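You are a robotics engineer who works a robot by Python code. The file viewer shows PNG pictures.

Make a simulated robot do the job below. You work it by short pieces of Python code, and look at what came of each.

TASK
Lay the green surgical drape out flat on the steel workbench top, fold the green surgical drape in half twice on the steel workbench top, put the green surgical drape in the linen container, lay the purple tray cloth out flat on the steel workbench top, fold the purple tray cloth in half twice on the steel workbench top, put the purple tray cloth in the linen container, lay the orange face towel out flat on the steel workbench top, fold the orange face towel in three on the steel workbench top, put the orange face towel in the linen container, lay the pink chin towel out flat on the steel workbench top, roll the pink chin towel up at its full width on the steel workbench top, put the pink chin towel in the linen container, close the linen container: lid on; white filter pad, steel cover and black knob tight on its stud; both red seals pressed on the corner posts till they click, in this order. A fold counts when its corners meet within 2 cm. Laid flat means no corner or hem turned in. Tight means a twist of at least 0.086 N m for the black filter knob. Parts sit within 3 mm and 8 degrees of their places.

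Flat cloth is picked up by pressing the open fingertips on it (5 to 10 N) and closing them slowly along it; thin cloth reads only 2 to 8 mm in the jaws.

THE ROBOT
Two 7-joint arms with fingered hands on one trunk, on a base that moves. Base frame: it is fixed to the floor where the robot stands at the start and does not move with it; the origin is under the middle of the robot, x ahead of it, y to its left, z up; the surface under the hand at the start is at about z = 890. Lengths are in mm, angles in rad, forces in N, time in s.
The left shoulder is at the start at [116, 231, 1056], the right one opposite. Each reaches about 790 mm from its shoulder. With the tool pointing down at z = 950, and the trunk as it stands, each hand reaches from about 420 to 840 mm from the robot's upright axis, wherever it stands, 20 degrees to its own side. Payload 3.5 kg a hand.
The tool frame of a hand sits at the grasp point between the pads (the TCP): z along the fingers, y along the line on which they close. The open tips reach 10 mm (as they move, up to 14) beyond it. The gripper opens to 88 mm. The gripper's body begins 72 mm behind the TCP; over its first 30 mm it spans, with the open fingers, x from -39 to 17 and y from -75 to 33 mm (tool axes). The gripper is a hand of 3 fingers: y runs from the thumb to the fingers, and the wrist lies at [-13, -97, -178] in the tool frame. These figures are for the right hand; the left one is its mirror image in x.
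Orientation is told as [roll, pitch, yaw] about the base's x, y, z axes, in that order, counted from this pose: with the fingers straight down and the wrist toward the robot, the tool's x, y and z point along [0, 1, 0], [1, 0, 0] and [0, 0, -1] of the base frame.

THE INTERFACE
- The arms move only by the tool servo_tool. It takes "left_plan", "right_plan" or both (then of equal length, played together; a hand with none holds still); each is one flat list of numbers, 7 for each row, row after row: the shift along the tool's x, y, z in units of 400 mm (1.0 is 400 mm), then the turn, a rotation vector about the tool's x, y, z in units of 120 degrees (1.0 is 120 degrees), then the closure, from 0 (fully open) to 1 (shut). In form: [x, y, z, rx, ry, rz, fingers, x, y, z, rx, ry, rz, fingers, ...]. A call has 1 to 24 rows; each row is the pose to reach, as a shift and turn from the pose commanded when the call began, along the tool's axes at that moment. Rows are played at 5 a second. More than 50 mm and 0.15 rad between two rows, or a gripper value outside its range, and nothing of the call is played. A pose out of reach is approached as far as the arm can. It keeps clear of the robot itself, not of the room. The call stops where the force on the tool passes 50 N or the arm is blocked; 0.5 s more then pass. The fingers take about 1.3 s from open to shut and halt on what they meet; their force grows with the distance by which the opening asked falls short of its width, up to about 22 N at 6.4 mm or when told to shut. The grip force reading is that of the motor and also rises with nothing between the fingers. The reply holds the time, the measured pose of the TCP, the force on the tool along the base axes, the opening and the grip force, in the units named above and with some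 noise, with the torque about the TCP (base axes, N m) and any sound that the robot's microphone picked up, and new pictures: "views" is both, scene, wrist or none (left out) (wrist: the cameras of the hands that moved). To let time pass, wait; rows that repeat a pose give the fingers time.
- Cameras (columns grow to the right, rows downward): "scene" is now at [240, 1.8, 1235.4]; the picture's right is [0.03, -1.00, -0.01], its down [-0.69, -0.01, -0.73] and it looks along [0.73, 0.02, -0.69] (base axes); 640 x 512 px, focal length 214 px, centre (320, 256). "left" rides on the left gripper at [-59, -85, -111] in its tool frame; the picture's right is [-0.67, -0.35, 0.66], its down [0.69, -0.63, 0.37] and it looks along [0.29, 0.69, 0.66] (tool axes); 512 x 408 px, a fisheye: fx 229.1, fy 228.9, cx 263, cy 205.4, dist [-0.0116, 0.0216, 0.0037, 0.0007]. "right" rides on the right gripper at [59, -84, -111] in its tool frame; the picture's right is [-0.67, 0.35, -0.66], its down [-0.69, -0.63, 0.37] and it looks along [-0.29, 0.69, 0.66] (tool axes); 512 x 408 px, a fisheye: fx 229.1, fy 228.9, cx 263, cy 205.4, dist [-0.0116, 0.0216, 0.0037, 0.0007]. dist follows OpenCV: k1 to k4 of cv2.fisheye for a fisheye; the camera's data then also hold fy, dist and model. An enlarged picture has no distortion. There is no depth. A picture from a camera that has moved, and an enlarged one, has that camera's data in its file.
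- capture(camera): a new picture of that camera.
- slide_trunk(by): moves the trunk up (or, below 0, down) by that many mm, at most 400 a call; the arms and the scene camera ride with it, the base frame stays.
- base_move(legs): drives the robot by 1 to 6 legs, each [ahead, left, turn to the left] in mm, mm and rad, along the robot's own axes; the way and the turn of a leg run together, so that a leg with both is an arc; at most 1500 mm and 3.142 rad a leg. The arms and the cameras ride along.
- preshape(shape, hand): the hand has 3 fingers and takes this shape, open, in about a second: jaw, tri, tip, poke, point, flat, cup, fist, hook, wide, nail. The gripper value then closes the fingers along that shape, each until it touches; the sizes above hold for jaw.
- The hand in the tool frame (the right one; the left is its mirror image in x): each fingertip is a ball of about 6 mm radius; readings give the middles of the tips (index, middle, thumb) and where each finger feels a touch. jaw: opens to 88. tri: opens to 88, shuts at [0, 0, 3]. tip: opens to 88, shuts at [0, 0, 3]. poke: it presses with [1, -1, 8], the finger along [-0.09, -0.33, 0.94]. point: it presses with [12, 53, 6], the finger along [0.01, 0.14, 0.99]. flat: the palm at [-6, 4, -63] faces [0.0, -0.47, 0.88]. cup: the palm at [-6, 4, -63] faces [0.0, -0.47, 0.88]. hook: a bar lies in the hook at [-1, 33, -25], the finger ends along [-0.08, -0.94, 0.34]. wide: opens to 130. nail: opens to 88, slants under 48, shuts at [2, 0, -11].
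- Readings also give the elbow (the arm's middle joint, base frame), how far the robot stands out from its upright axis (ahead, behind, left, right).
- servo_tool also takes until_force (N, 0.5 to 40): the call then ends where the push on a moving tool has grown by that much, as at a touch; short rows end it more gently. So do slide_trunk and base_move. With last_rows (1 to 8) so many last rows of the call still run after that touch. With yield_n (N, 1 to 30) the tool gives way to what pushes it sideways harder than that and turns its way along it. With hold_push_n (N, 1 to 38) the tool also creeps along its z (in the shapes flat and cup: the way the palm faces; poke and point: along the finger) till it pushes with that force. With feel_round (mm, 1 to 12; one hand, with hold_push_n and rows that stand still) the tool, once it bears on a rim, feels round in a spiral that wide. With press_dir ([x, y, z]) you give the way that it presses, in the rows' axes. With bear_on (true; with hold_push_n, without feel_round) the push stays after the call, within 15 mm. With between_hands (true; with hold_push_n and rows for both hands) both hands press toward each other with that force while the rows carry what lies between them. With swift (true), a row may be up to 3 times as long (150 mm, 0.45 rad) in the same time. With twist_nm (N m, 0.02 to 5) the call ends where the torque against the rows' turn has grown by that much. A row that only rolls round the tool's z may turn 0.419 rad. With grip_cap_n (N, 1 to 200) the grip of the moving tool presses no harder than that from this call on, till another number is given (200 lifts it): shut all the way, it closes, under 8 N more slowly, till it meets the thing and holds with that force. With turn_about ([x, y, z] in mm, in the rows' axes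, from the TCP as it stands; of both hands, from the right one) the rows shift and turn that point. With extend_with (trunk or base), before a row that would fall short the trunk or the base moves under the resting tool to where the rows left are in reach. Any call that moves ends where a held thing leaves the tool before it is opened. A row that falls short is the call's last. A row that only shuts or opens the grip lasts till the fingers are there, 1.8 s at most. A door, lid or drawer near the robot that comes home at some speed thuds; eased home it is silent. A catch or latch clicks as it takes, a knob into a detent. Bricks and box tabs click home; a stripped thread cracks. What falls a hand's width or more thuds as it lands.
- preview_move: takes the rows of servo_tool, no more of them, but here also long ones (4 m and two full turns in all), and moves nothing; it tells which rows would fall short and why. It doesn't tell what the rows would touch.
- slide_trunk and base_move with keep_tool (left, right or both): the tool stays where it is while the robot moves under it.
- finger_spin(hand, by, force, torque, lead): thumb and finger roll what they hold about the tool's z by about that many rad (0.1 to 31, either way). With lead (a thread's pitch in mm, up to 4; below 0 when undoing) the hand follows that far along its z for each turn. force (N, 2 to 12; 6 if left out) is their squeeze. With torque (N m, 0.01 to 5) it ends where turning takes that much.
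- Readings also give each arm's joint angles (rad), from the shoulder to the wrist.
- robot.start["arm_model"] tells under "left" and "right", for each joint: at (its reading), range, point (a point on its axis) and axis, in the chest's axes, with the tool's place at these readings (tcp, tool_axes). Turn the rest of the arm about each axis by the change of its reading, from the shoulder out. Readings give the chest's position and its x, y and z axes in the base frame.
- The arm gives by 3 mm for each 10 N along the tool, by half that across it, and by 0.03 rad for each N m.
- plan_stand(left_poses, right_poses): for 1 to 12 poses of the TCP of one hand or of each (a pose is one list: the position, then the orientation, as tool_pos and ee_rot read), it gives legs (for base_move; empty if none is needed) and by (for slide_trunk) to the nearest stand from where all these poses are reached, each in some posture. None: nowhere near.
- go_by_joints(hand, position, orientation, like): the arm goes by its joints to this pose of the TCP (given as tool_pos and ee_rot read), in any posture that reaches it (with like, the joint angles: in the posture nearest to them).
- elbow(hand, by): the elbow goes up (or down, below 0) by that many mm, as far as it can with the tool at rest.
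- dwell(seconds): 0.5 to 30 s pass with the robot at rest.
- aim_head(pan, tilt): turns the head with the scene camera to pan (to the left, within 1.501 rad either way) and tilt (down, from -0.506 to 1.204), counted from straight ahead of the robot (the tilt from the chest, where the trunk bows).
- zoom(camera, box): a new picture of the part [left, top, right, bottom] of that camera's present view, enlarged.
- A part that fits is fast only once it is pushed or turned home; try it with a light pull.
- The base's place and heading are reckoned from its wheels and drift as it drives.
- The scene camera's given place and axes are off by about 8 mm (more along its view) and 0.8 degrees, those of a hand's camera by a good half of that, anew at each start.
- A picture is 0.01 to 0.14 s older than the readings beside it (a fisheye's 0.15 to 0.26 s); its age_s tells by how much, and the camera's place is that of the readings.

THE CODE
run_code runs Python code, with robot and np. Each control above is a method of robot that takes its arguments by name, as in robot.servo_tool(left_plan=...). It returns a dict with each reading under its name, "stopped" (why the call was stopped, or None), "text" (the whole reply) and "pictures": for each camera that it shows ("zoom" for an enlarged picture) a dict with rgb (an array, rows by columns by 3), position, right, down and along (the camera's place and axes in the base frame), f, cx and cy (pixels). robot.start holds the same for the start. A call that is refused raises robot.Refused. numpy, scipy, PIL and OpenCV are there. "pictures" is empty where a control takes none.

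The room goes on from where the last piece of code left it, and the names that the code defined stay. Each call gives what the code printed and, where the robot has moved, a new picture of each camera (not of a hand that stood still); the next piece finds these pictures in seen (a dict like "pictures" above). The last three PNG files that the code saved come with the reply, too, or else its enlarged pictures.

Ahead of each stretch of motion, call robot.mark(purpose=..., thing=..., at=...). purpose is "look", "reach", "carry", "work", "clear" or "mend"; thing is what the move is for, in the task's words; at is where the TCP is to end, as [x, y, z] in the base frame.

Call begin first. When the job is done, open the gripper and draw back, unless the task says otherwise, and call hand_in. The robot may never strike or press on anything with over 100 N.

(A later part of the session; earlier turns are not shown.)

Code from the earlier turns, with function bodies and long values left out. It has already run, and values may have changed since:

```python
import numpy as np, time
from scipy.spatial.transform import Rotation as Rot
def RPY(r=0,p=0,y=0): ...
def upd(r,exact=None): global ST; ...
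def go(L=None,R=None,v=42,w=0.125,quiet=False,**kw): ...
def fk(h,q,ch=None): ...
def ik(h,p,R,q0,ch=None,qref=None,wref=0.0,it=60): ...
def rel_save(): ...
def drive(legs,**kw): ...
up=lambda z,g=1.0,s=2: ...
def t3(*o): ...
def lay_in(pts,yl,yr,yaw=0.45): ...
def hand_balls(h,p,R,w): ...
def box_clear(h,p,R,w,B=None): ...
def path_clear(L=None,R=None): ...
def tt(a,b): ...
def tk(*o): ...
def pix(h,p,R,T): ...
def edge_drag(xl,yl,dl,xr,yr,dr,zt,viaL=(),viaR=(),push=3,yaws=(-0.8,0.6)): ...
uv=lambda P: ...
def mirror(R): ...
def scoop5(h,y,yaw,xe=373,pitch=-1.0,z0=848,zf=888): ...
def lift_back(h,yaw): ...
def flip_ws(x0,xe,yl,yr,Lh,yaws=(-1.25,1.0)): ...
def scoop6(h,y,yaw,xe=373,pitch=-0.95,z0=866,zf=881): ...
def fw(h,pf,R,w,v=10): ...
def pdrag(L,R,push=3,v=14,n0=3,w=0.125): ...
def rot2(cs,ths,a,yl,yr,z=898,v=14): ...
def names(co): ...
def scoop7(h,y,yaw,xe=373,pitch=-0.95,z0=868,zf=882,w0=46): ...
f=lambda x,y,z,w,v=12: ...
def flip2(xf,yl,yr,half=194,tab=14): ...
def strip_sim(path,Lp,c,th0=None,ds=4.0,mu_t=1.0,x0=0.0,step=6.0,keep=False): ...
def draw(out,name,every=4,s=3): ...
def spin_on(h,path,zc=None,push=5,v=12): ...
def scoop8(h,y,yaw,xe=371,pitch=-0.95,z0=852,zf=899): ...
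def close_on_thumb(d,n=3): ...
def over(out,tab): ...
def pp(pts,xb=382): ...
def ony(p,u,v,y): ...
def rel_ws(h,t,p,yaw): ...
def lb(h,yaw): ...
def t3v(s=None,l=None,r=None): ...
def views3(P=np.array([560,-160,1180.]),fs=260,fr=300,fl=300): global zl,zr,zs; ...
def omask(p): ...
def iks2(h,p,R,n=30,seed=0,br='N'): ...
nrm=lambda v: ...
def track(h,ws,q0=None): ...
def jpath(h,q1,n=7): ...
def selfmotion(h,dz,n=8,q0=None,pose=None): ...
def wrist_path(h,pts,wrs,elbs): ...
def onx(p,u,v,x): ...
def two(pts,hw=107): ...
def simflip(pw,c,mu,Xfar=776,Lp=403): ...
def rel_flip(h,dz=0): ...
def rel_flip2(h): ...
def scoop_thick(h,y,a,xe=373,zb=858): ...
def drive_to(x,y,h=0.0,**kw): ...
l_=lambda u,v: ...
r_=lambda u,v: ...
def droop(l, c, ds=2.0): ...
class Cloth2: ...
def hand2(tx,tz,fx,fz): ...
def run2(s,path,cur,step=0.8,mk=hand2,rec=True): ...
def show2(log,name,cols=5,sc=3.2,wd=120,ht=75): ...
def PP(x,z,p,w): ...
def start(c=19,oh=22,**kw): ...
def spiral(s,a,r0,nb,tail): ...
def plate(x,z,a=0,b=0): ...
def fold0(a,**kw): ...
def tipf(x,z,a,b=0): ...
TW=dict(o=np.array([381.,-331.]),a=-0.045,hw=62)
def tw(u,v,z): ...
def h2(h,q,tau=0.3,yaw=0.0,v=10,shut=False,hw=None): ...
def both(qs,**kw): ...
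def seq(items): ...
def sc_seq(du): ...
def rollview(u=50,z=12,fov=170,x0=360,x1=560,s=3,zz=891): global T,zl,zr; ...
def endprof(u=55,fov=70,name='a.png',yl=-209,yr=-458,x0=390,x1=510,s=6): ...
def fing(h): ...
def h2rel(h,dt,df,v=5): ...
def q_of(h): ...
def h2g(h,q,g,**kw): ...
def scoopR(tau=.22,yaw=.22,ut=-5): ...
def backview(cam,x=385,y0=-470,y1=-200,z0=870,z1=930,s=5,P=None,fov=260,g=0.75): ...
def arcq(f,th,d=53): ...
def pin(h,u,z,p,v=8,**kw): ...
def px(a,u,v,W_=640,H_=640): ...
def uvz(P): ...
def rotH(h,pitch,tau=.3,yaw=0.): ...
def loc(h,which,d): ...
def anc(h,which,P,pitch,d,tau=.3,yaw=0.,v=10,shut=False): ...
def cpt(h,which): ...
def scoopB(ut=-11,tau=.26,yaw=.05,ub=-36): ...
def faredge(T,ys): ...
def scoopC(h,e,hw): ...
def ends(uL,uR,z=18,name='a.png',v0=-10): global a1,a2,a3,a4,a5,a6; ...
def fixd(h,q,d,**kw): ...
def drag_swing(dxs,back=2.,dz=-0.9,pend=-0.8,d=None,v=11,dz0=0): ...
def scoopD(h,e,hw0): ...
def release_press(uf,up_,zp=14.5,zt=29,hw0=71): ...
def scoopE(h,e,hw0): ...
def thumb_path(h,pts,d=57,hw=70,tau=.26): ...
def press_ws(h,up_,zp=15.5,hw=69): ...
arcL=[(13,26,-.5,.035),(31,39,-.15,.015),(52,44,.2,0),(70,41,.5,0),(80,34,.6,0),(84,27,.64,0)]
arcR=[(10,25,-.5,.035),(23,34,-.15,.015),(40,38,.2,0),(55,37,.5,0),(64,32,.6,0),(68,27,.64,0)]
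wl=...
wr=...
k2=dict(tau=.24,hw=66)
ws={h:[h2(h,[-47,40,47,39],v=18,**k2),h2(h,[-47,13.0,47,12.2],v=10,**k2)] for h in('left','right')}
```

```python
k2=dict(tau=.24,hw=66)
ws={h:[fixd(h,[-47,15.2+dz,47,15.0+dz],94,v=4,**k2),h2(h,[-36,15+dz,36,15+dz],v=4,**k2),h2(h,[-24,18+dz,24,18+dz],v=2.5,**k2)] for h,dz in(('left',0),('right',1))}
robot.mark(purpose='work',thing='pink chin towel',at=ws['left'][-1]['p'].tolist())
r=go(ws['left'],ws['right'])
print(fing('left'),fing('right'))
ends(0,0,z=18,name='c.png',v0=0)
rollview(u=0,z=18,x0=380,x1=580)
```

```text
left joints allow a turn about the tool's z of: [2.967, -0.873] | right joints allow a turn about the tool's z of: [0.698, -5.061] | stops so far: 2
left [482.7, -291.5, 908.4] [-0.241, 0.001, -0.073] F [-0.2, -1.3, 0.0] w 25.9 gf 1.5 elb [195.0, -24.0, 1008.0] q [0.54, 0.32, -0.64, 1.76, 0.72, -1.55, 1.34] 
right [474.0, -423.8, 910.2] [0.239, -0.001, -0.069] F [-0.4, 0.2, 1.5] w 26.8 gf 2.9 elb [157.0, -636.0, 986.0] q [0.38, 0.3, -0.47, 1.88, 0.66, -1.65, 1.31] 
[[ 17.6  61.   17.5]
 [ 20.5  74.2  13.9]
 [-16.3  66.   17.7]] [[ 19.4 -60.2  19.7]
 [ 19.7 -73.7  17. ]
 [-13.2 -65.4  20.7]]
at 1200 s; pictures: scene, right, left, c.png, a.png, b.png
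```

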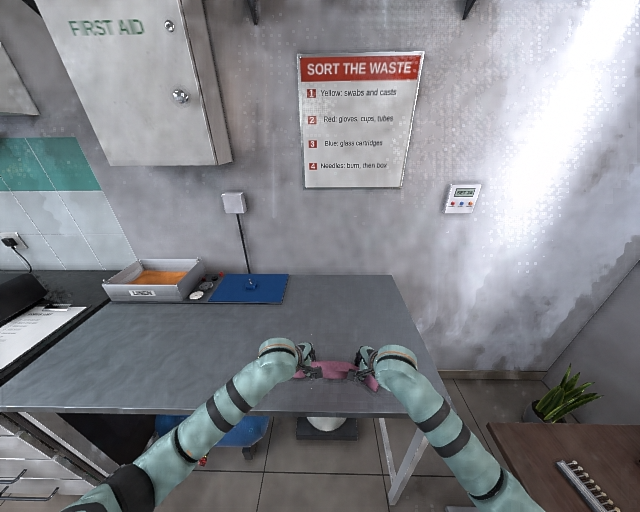

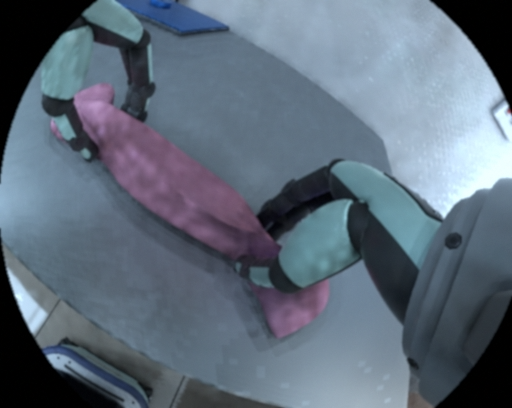

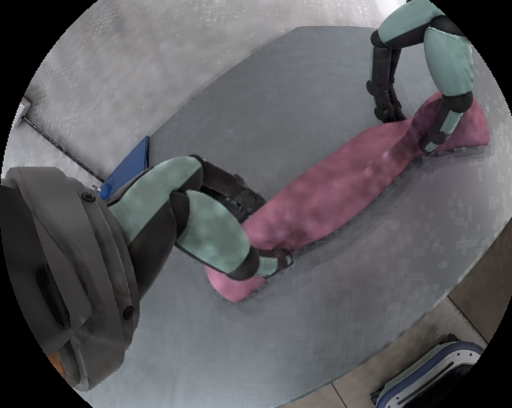

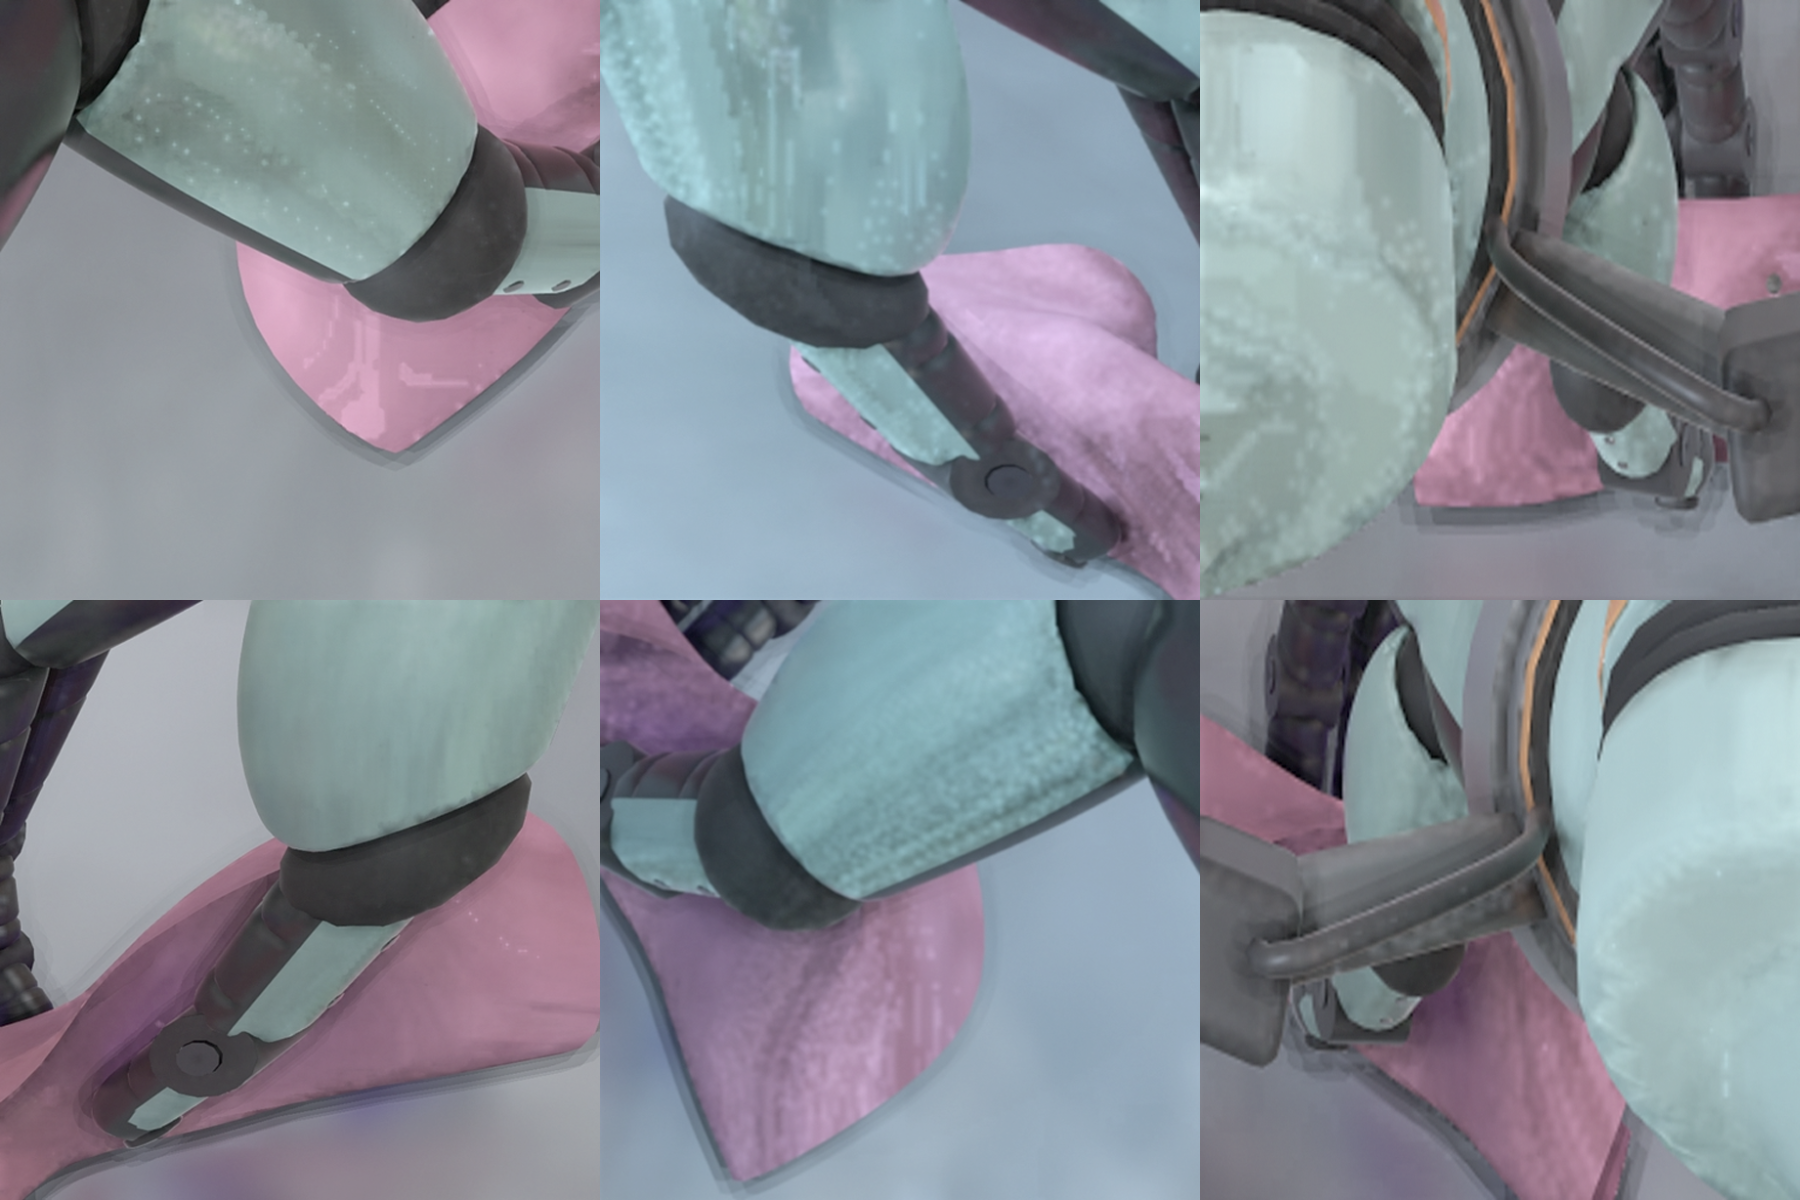

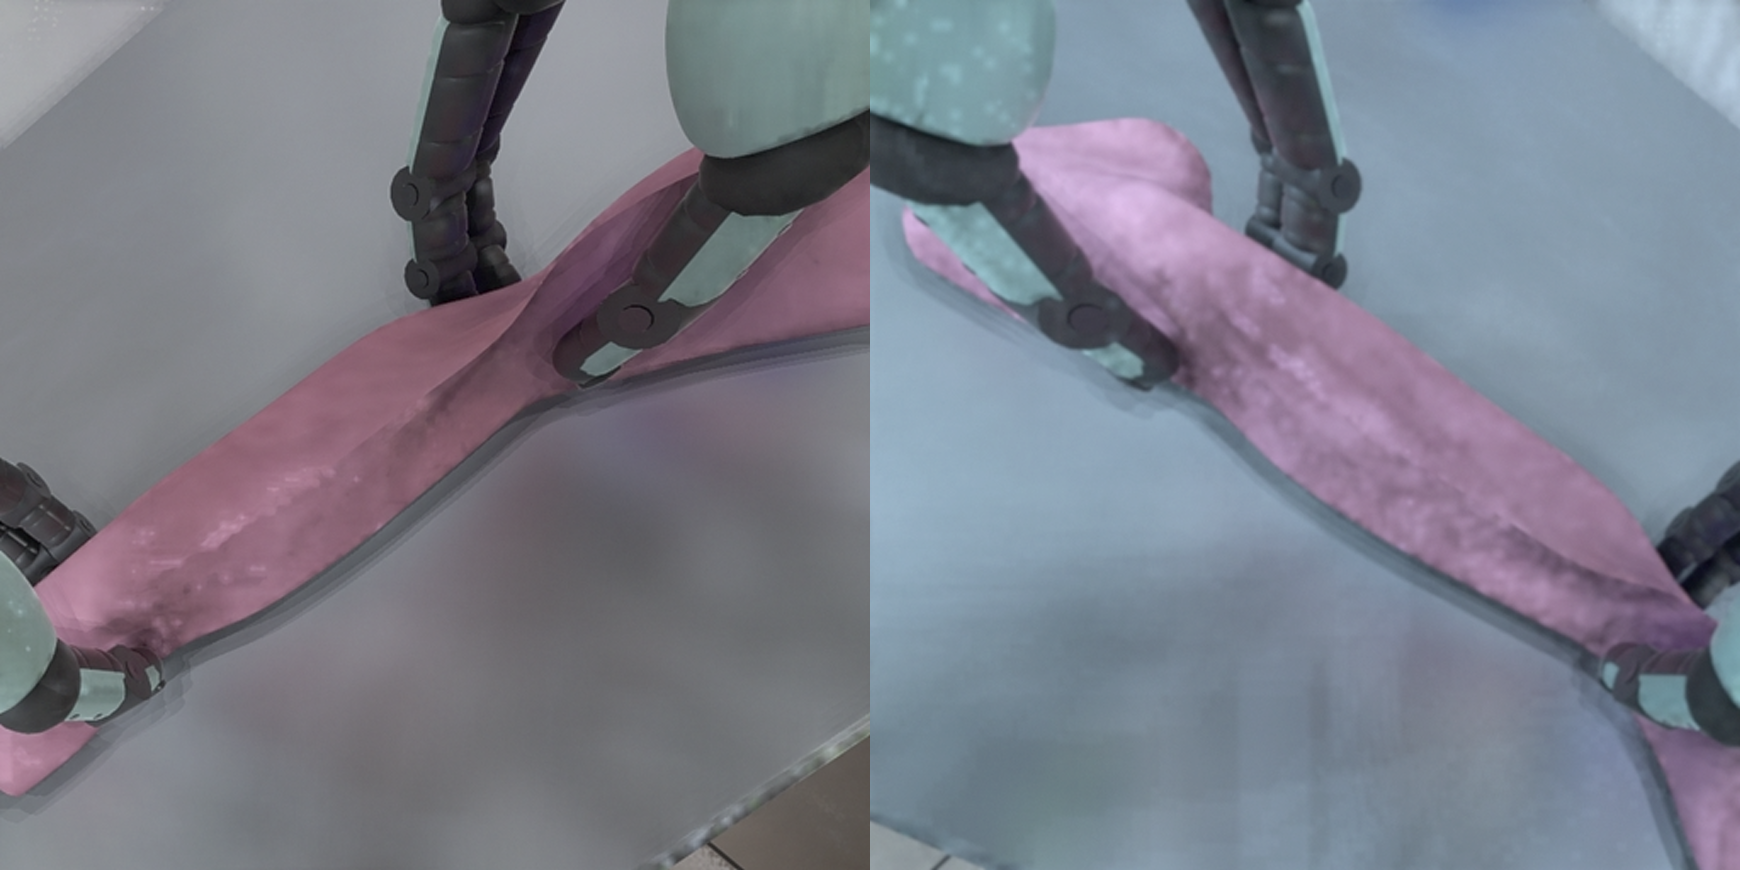

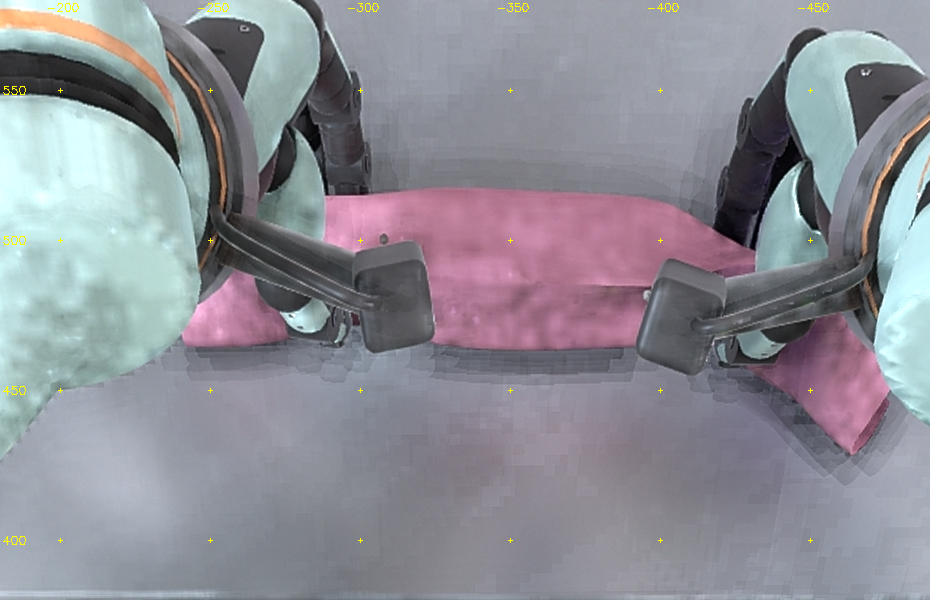

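```python
k2=dict(tau=.24,hw=67)
ws={h:[h2(h,[-30,17+dz,30,17+dz],v=3,**k2),h2(h,[-44,18+dz,44,18+dz],v=4,**k2)] for h,dz in(('left',0),('right',1))}
robot.mark(purpose='work',thing='pink chin towel',at=ws['left'][-1]['p'].tolist())
r=go(ws['left'],ws['right'])
upd(robot.dwell(seconds=1.5))
print(fing('left'),fing('right'))
ends(0,0,z=15,name='c.png',v0=0)
rollview(u=0,z=15,x0=380,x1=580)
```

```text
left joints allow a turn about the tool's z of: [2.967, -0.873] | right joints allow a turn about the tool's z of: [0.698, -5.061] | stops so far: 2
left [482.2, -290.0, 907.5] [-0.241, 0.001, -0.073] F [0.5, -0.5, 0.6] w 74.9 gf 0.0 elb [197.0, -21.0, 1008.0] q [0.54, 0.33, -0.64, 1.77, 0.73, -1.55, 1.33] 
right [472.6, -424.8, 909.2] [0.239, -0.001, -0.069] F [-0.6, 0.4, -0.5] w 72.9 gf 0.1 elb [156.0, -637.0, 986.0] q [0.38, 0.3, -0.47, 1.88, 0.66, -1.65, 1.31] 
[[ 43.9  62.1  16.1]
 [ 44.6  75.9  12.9]
 [-44.2  67.6  15.5]] [[ 42.5 -60.9  18.4]
 [ 43.1 -74.9  15.3]
 [-45.5 -66.2  18.8]]
at 1205 s; pictures: scene, right, left, c.png, a.png, b.png
```

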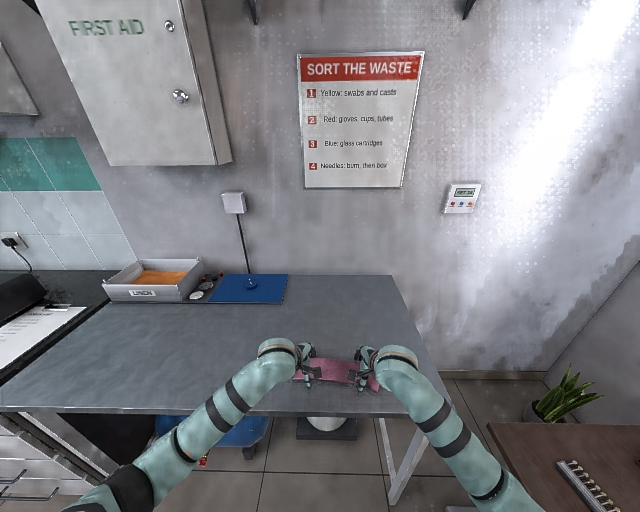

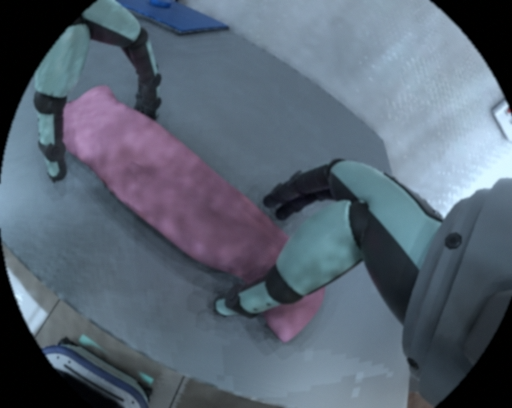

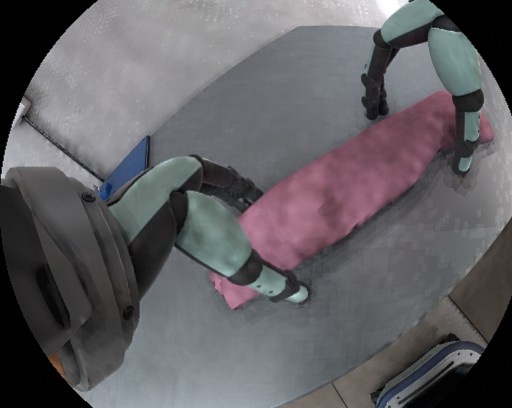

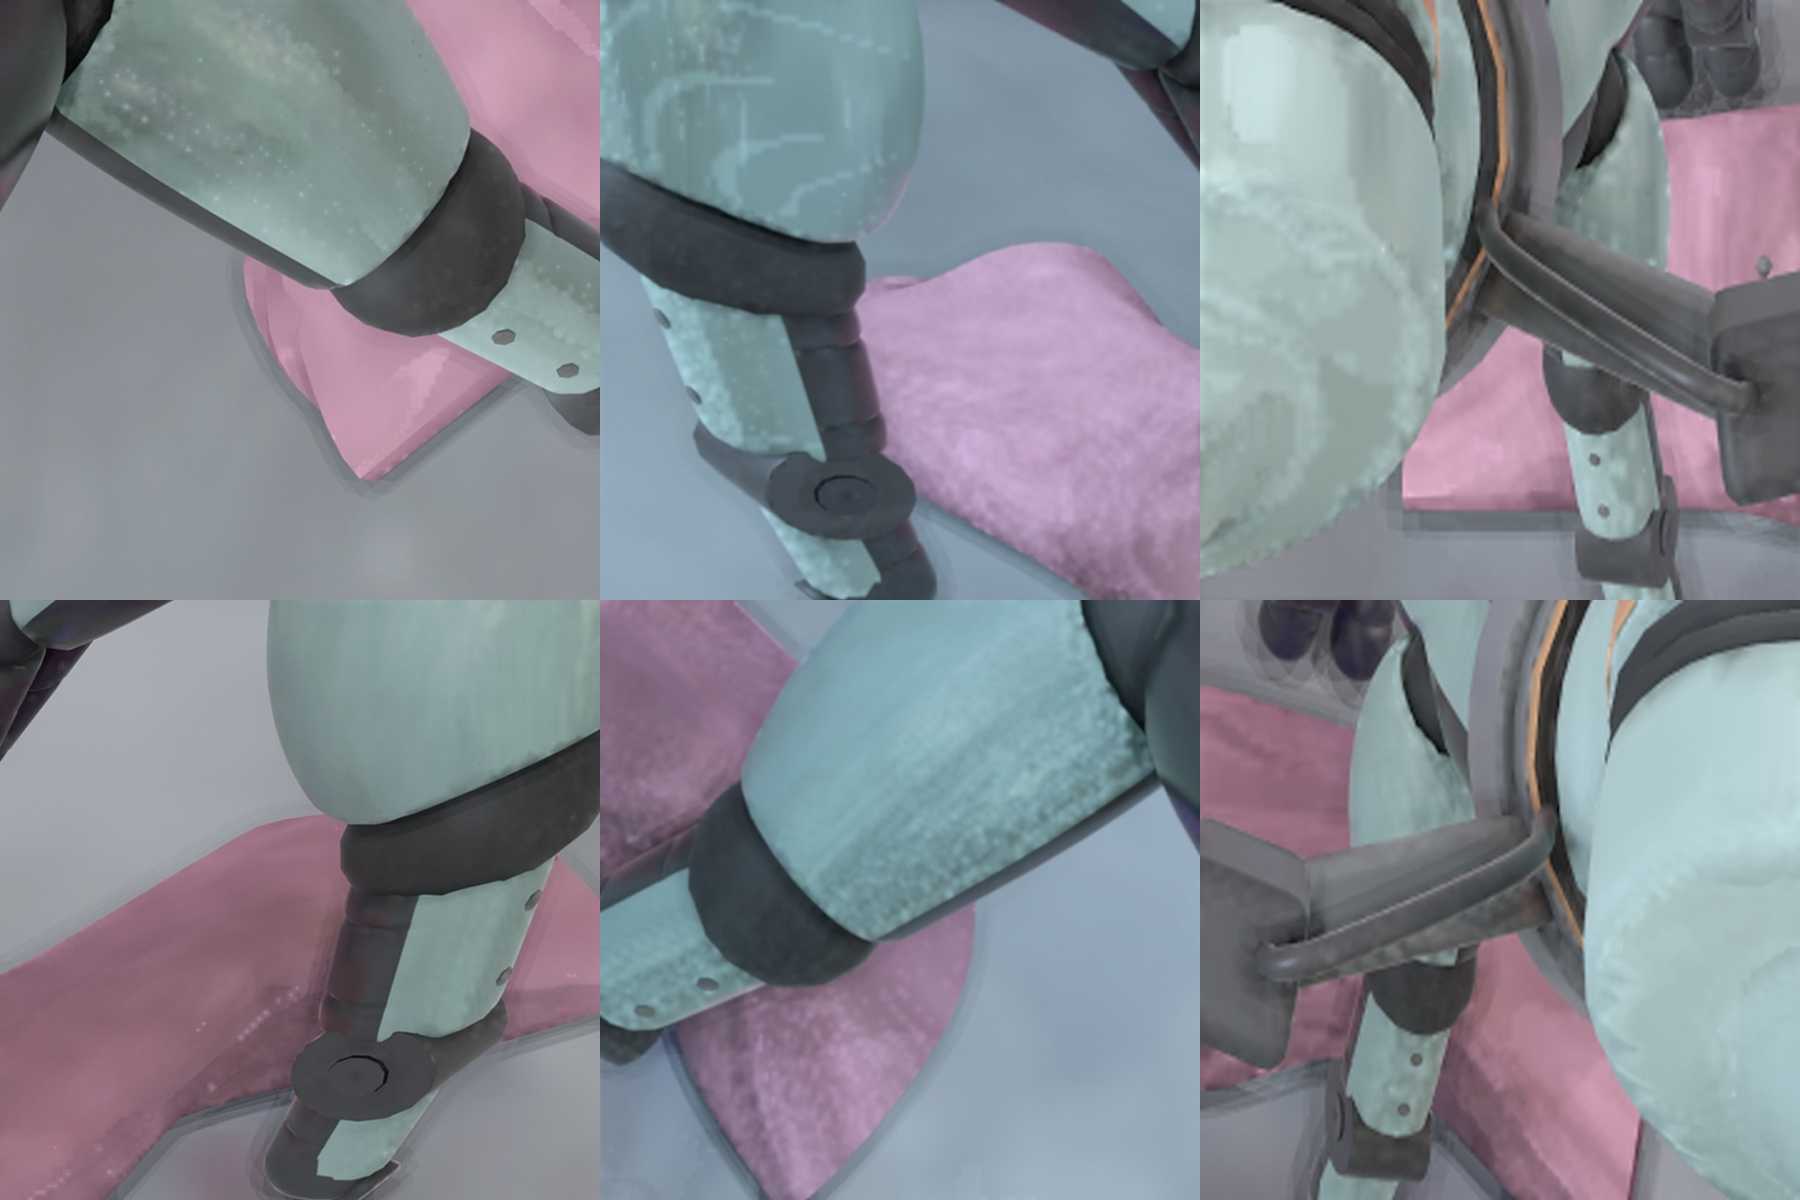

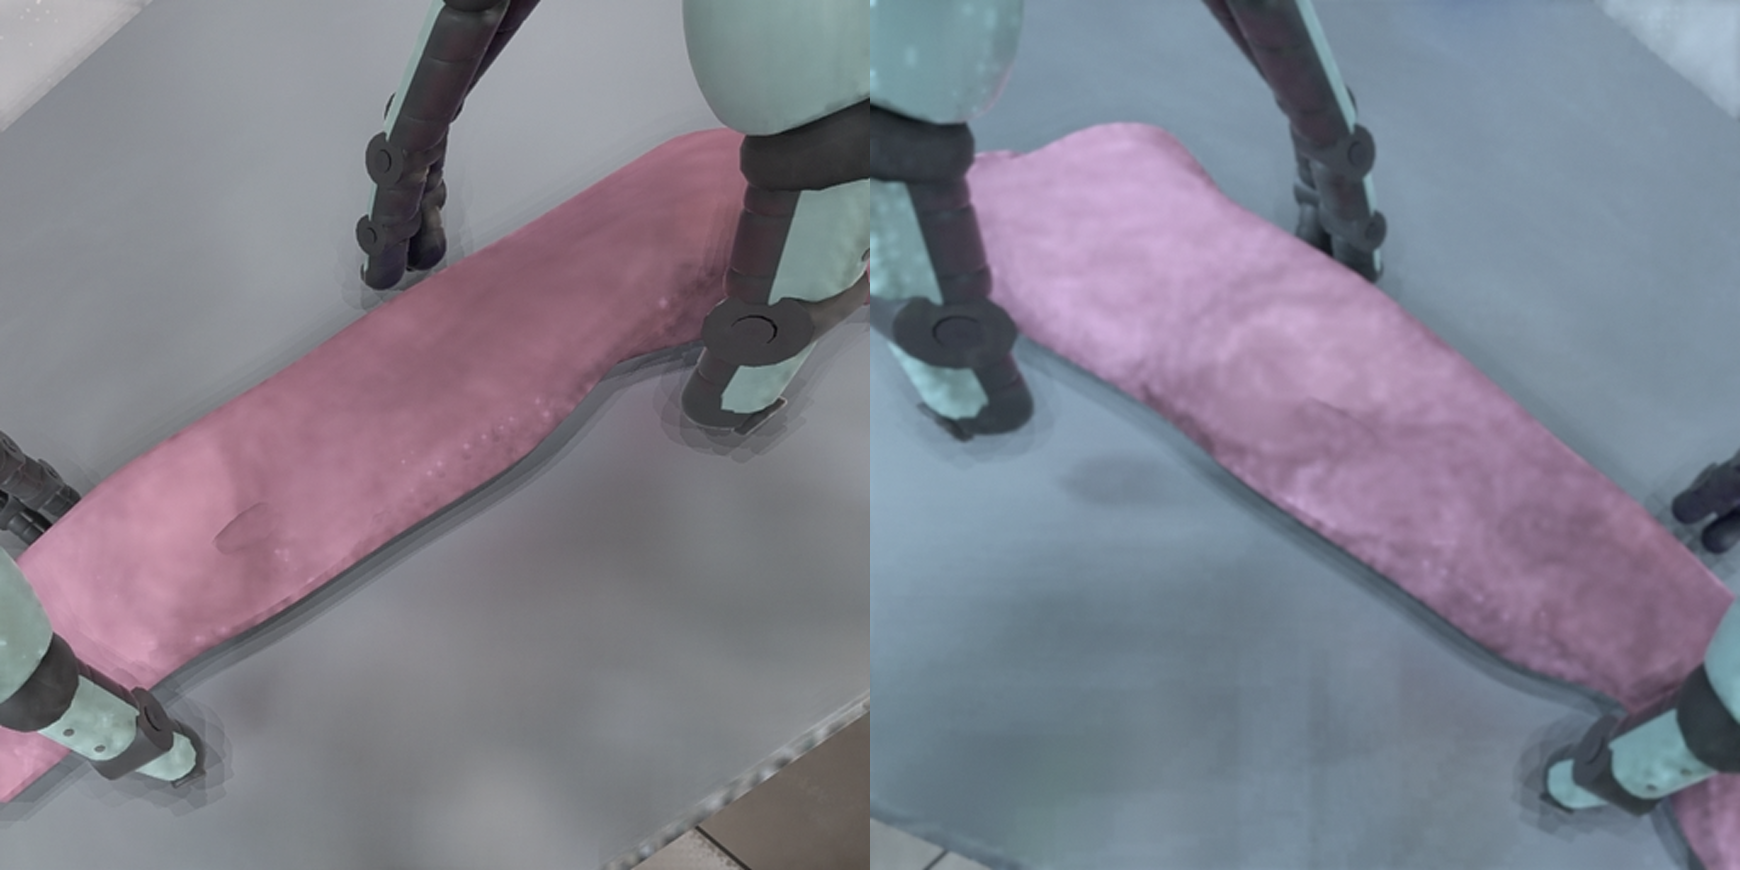

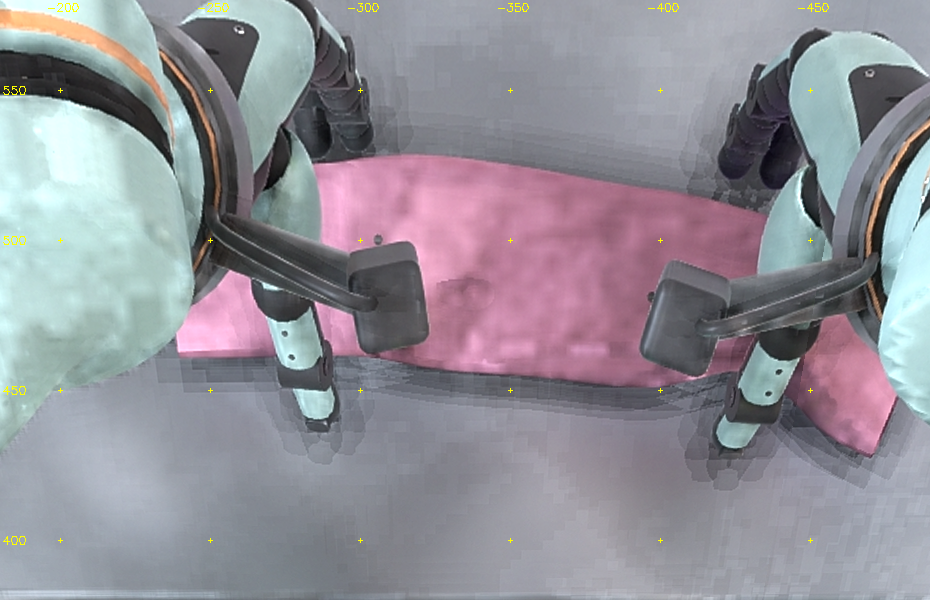

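```python
S0=robot.start
print(S0['chest position'],S0['chest axes'],S0['robot x, y, heading'])
def chest_at(bx,by,tr=0):
    c0=np.array(S0['chest position'],float);C0=np.array(S0['chest axes']).T
    c1=np.array([-13.2,3.2,1252.3]);C1=np.array([[0.9989,-0.0007,-0.0464],[0.0007,1.0,0.0001],[0.0464,-0.0001,0.9989]]).T
    f=tr/200;from scipy.spatial.transform import Slerp
    C=Rot.from_rotvec(Rot.from_matrix(C1@C0.T).as_rotvec()*f).as_matrix()@C0
    return c0+(c1-c0)*f+[bx,by,0],C
ch=chest_at(116,396)
for tau in(.1,.24):
  for yaw in(0,.15,.3):
    for p in(-.1,-.3,-.5):
        o=[]
        for h,s in(('left',1),('right',-1)):
            Rm=RPY(-s*tau,p,-s*yaw);P=np.array([862,404+s*80,962.])
            q,e,a=ik(h,P,Rm,[0.9,0.3,-0.5,1.2,0.6,-1.2,1.3],ch=ch)
            o.append((round(e,1),q.round(2).tolist(),fk(h,q,ch)[3][3].round().tolist(),box_clear(h,P,Rm,30),box_clear(h,P,Rm,70)))
        print(tau,yaw,p,o[0],o[1][0],o[1][3:])
```

```text
[58.0, -0.3, 1042.1] [[0.9599, 0.0002, -0.2802], [0.0, 1.0, 0.0007], [0.2802, -0.0006, 0.9599]] [-0.1, 1.6, 0.006]
0.1 0 -0.1 (np.float64(0.0), [1.58, 0.43, -0.41, 1.07, 1.05, -1.73, 1.12], [530.0, 648.0, 996.0], (np.float64(37.3), 4, 10), (np.float64(32.3), 0, 5)) 0.0 ((np.float64(40.4), 0, 8), (np.float64(32.3), 0, 5))
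0.1 0 -0.3 (np.float64(0.0), [1.45, 0.46, -0.43, 1.29, 0.87, -1.6, 1.15], [520.0, 669.0, 961.0], (np.float64(26.6), 0, 10), (np.float64(22.1), 0, 9)) 0.0 ((np.float64(26.6), 0, 10), (np.float64(22.1), 0, 9))
0.1 0 -0.5 (np.float64(0.0), [1.34, 0.47, -0.44, 1.45, 0.64, -1.44, 1.17], [507.0, 684.0, 930.0], (np.float64(10.8), 0, 12), (np.float64(8.5), 0, 11)) 0.0 ((np.float64(10.8), 0, 12), (np.float64(8.5), 0, 11))
0.1 0.15 -0.1 (np.float64(0.0), [1.57, 0.45, -0.39, 1.05, 1.13, -1.66, 0.93], [530.0, 655.0, 996.0], (np.float64(32.8), 4, 11), (np.float64(30.0), 4, 9)) 0.0 ((np.float64(41.5), 0, 8), (np.float64(33.3), 0, 5))
0.1 0.15 -0.3 (np.float64(0.0), [1.44, 0.5, -0.42, 1.28, 0.98, -1.5, 0.96], [519.0, 683.0, 963.0], (np.float64(20.4), 4, 16), (np.float64(20.4), 4, 16)) 0.0 ((np.float64(27.8), 0, 10), (np.float64(23.4), 0, 9))
0.1 0.15 -0.5 (np.float64(0.0), [1.33, 0.54, -0.44, 1.45, 0.77, -1.3, 0.99], [505.0, 702.0, 935.0], (np.float64(5.2), 4, 19), (np.float64(5.2), 4, 19)) 0.0 ((np.float64(11.9), 0, 12), (np.float64(9.8), 0, 11))
0.1 0.3 -0.1 (np.float64(0.0), [1.57, 0.45, -0.35, 1.0, 1.22, -1.62, 0.73], [530.0, 657.0, 998.0], (np.float64(29.7), 4, 11), (np.float64(26.1), 4, 9)) 0.0 ((np.float64(41.3), 2, 6), (np.float64(35.3), 0, 5))
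0.1 0.3 -0.3 (np.float64(0.0), [1.44, 0.52, -0.39, 1.25, 1.1, -1.42, 0.75], [518.0, 689.0, 965.0], (np.float64(15.4), 4, 15), (np.float64(14.1), 4, 11)) 0.0 ((np.float64(30.1), 0, 10), (np.float64(25.8), 0, 9))
0.1 0.3 -0.5 (np.float64(0.0), [1.32, 0.58, -0.43, 1.41, 0.93, -1.18, 0.77], [503.0, 714.0, 938.0], (np.float64(-0.4), 4, 17), (np.float64(-0.4), 4, 17)) 0.0 ((np.float64(14.2), 0, 12), (np.float64(12.5), 0, 11))
0.24 0 -0.1 (np.float64(0.0), [1.53, 0.46, -0.37, 1.1, 1.11, -1.66, 1.12], [527.0, 662.0, 986.0], (np.float64(29.7), 4, 11), (np.float64(28.0), 4, 10)) 0.0 ((np.float64(35.3), 2, 62), (np.float64(32.2), 0, 5))
0.24 0 -0.3 (np.float64(0.0), [1.41, 0.49, -0.39, 1.32, 0.93, -1.5, 1.13], [516.0, 683.0, 953.0], (np.float64(16.8), 4, 17), (np.float64(16.8), 4, 17)) 0.0 ((np.float64(26.0), 0, 11), (np.float64(21.8), 0, 9))
0.24 0 -0.5 (np.float64(0.0), [1.3, 0.51, -0.41, 1.46, 0.71, -1.32, 1.13], [502.0, 698.0, 924.0], (np.float64(2.2), 4, 19), (np.float64(2.2), 4, 19)) 0.0 ((np.float64(10.0), 0, 12), (np.float64(8.1), 0, 11))
0.24 0.15 -0.1 (np.float64(0.0), [1.54, 0.47, -0.33, 1.05, 1.2, -1.61, 0.91], [528.0, 664.0, 989.0], (np.float64(26.7), 4, 11), (np.float64(24.2), 4, 10)) 0.0 ((np.float64(40.2), 2, 8), (np.float64(33.9), 0, 5))
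0.24 0.15 -0.3 (np.float64(0.0), [1.41, 0.52, -0.37, 1.28, 1.06, -1.41, 0.92], [515.0, 691.0, 956.0], (np.float64(12.3), 4, 16), (np.float64(12.3), 4, 16)) 0.0 ((np.float64(28.2), 0, 11), (np.float64(24.1), 0, 9))
0.24 0.15 -0.5 (np.float64(0.0), [1.3, 0.56, -0.4, 1.43, 0.87, -1.19, 0.92], [500.0, 712.0, 930.0], (np.float64(-2.9), 4, 17), (np.float64(-2.9), 4, 17)) 0.0 ((np.float64(12.2), 0, 12), (np.float64(10.7), 0, 11))
0.24 0.3 -0.1 (np.float64(0.0), [1.55, 0.45, -0.28, 0.97, 1.29, -1.59, 0.69], [529.0, 661.0, 994.0], (np.float64(26.0), 4, 11), (np.float64(22.7), 4, 9)) 0.0 ((np.float64(35.3), 2, 8), (np.float64(33.0), 2, 6))
0.24 0.3 -0.3 (np.float64(0.0), [1.41, 0.52, -0.32, 1.21, 1.2, -1.38, 0.68], [516.0, 691.0, 959.0], (np.float64(10.2), 4, 12), (np.float64(8.8), 4, 11)) 0.0 ((np.float64(28.3), 2, 10), (np.float64(26.4), 2, 9))
0.24 0.3 -0.5 (np.float64(0.0), [1.3, 0.57, -0.36, 1.37, 1.07, -1.11, 0.66], [500.0, 717.0, 933.0], (np.float64(-6.7), 4, 15), (np.float64(-6.7), 4, 15)) 0.0 ((np.float64(15.0), 0, 16), (np.float64(14.6), 0, 12))
at 1205 s; pictures: none, as the robot has not moved
```

```python
HW={'left':74,'right':88}
ws={}
for h,dz,du in(('left',0,4),('right',0.8,0)):
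    k2=dict(tau=.24,hw=HW[h])
    ws[h]=[h2(h,[-46+du/2,17+dz,46+du/2,16.5+dz],v=10,**k2),h2(h,[-38+du,15+dz,38+du,14.8+dz],v=4,**k2),h2(h,[-26+du,15.5+dz,26+du,15.3+dz],v=2.5,**k2)]
robot.mark(purpose='reach',thing='pink chin towel',at=ws['left'][-1]['p'].tolist())
r=go(ws['left'],ws['right'])
print(fing('left'),fing('right'))
ends(0,0,z=15,name='c.png',v0=-5)
rollview(u=0,z=15,x0=380,x1=580)
```

```text
left joints allow a turn about the tool's z of: [2.793, -1.047] | right joints allow a turn about the tool's z of: [0.873, -5.061] | stops so far: 2
left [487.3, -284.5, 907.9] [-0.241, 0.001, -0.073] F [0.4, 0.3, -0.1] w 24.4 gf 0.3 elb [198.0, -17.0, 1009.0] q [0.54, 0.34, -0.63, 1.76, 0.74, -1.53, 1.32] 
right [472.6, -446.7, 908.1] [0.239, -0.001, -0.069] F [0.1, -0.7, 0.1] w 38.1 gf 0.0 elb [145.0, -651.0, 987.0] q [0.35, 0.35, -0.44, 1.9, 0.7, -1.62, 1.28] 
[[ 22.1  69.   16.7]
 [ 23.7  81.8  13.6]
 [-14.6  73.8  17.4]] [[ 26.9 -83.1  16.2]
 [ 27.2 -96.4  13.2]
 [-25.8 -88.3  16.8]]
at 1209 s; pictures: scene, right, left, c.png, a.png, b.png
```

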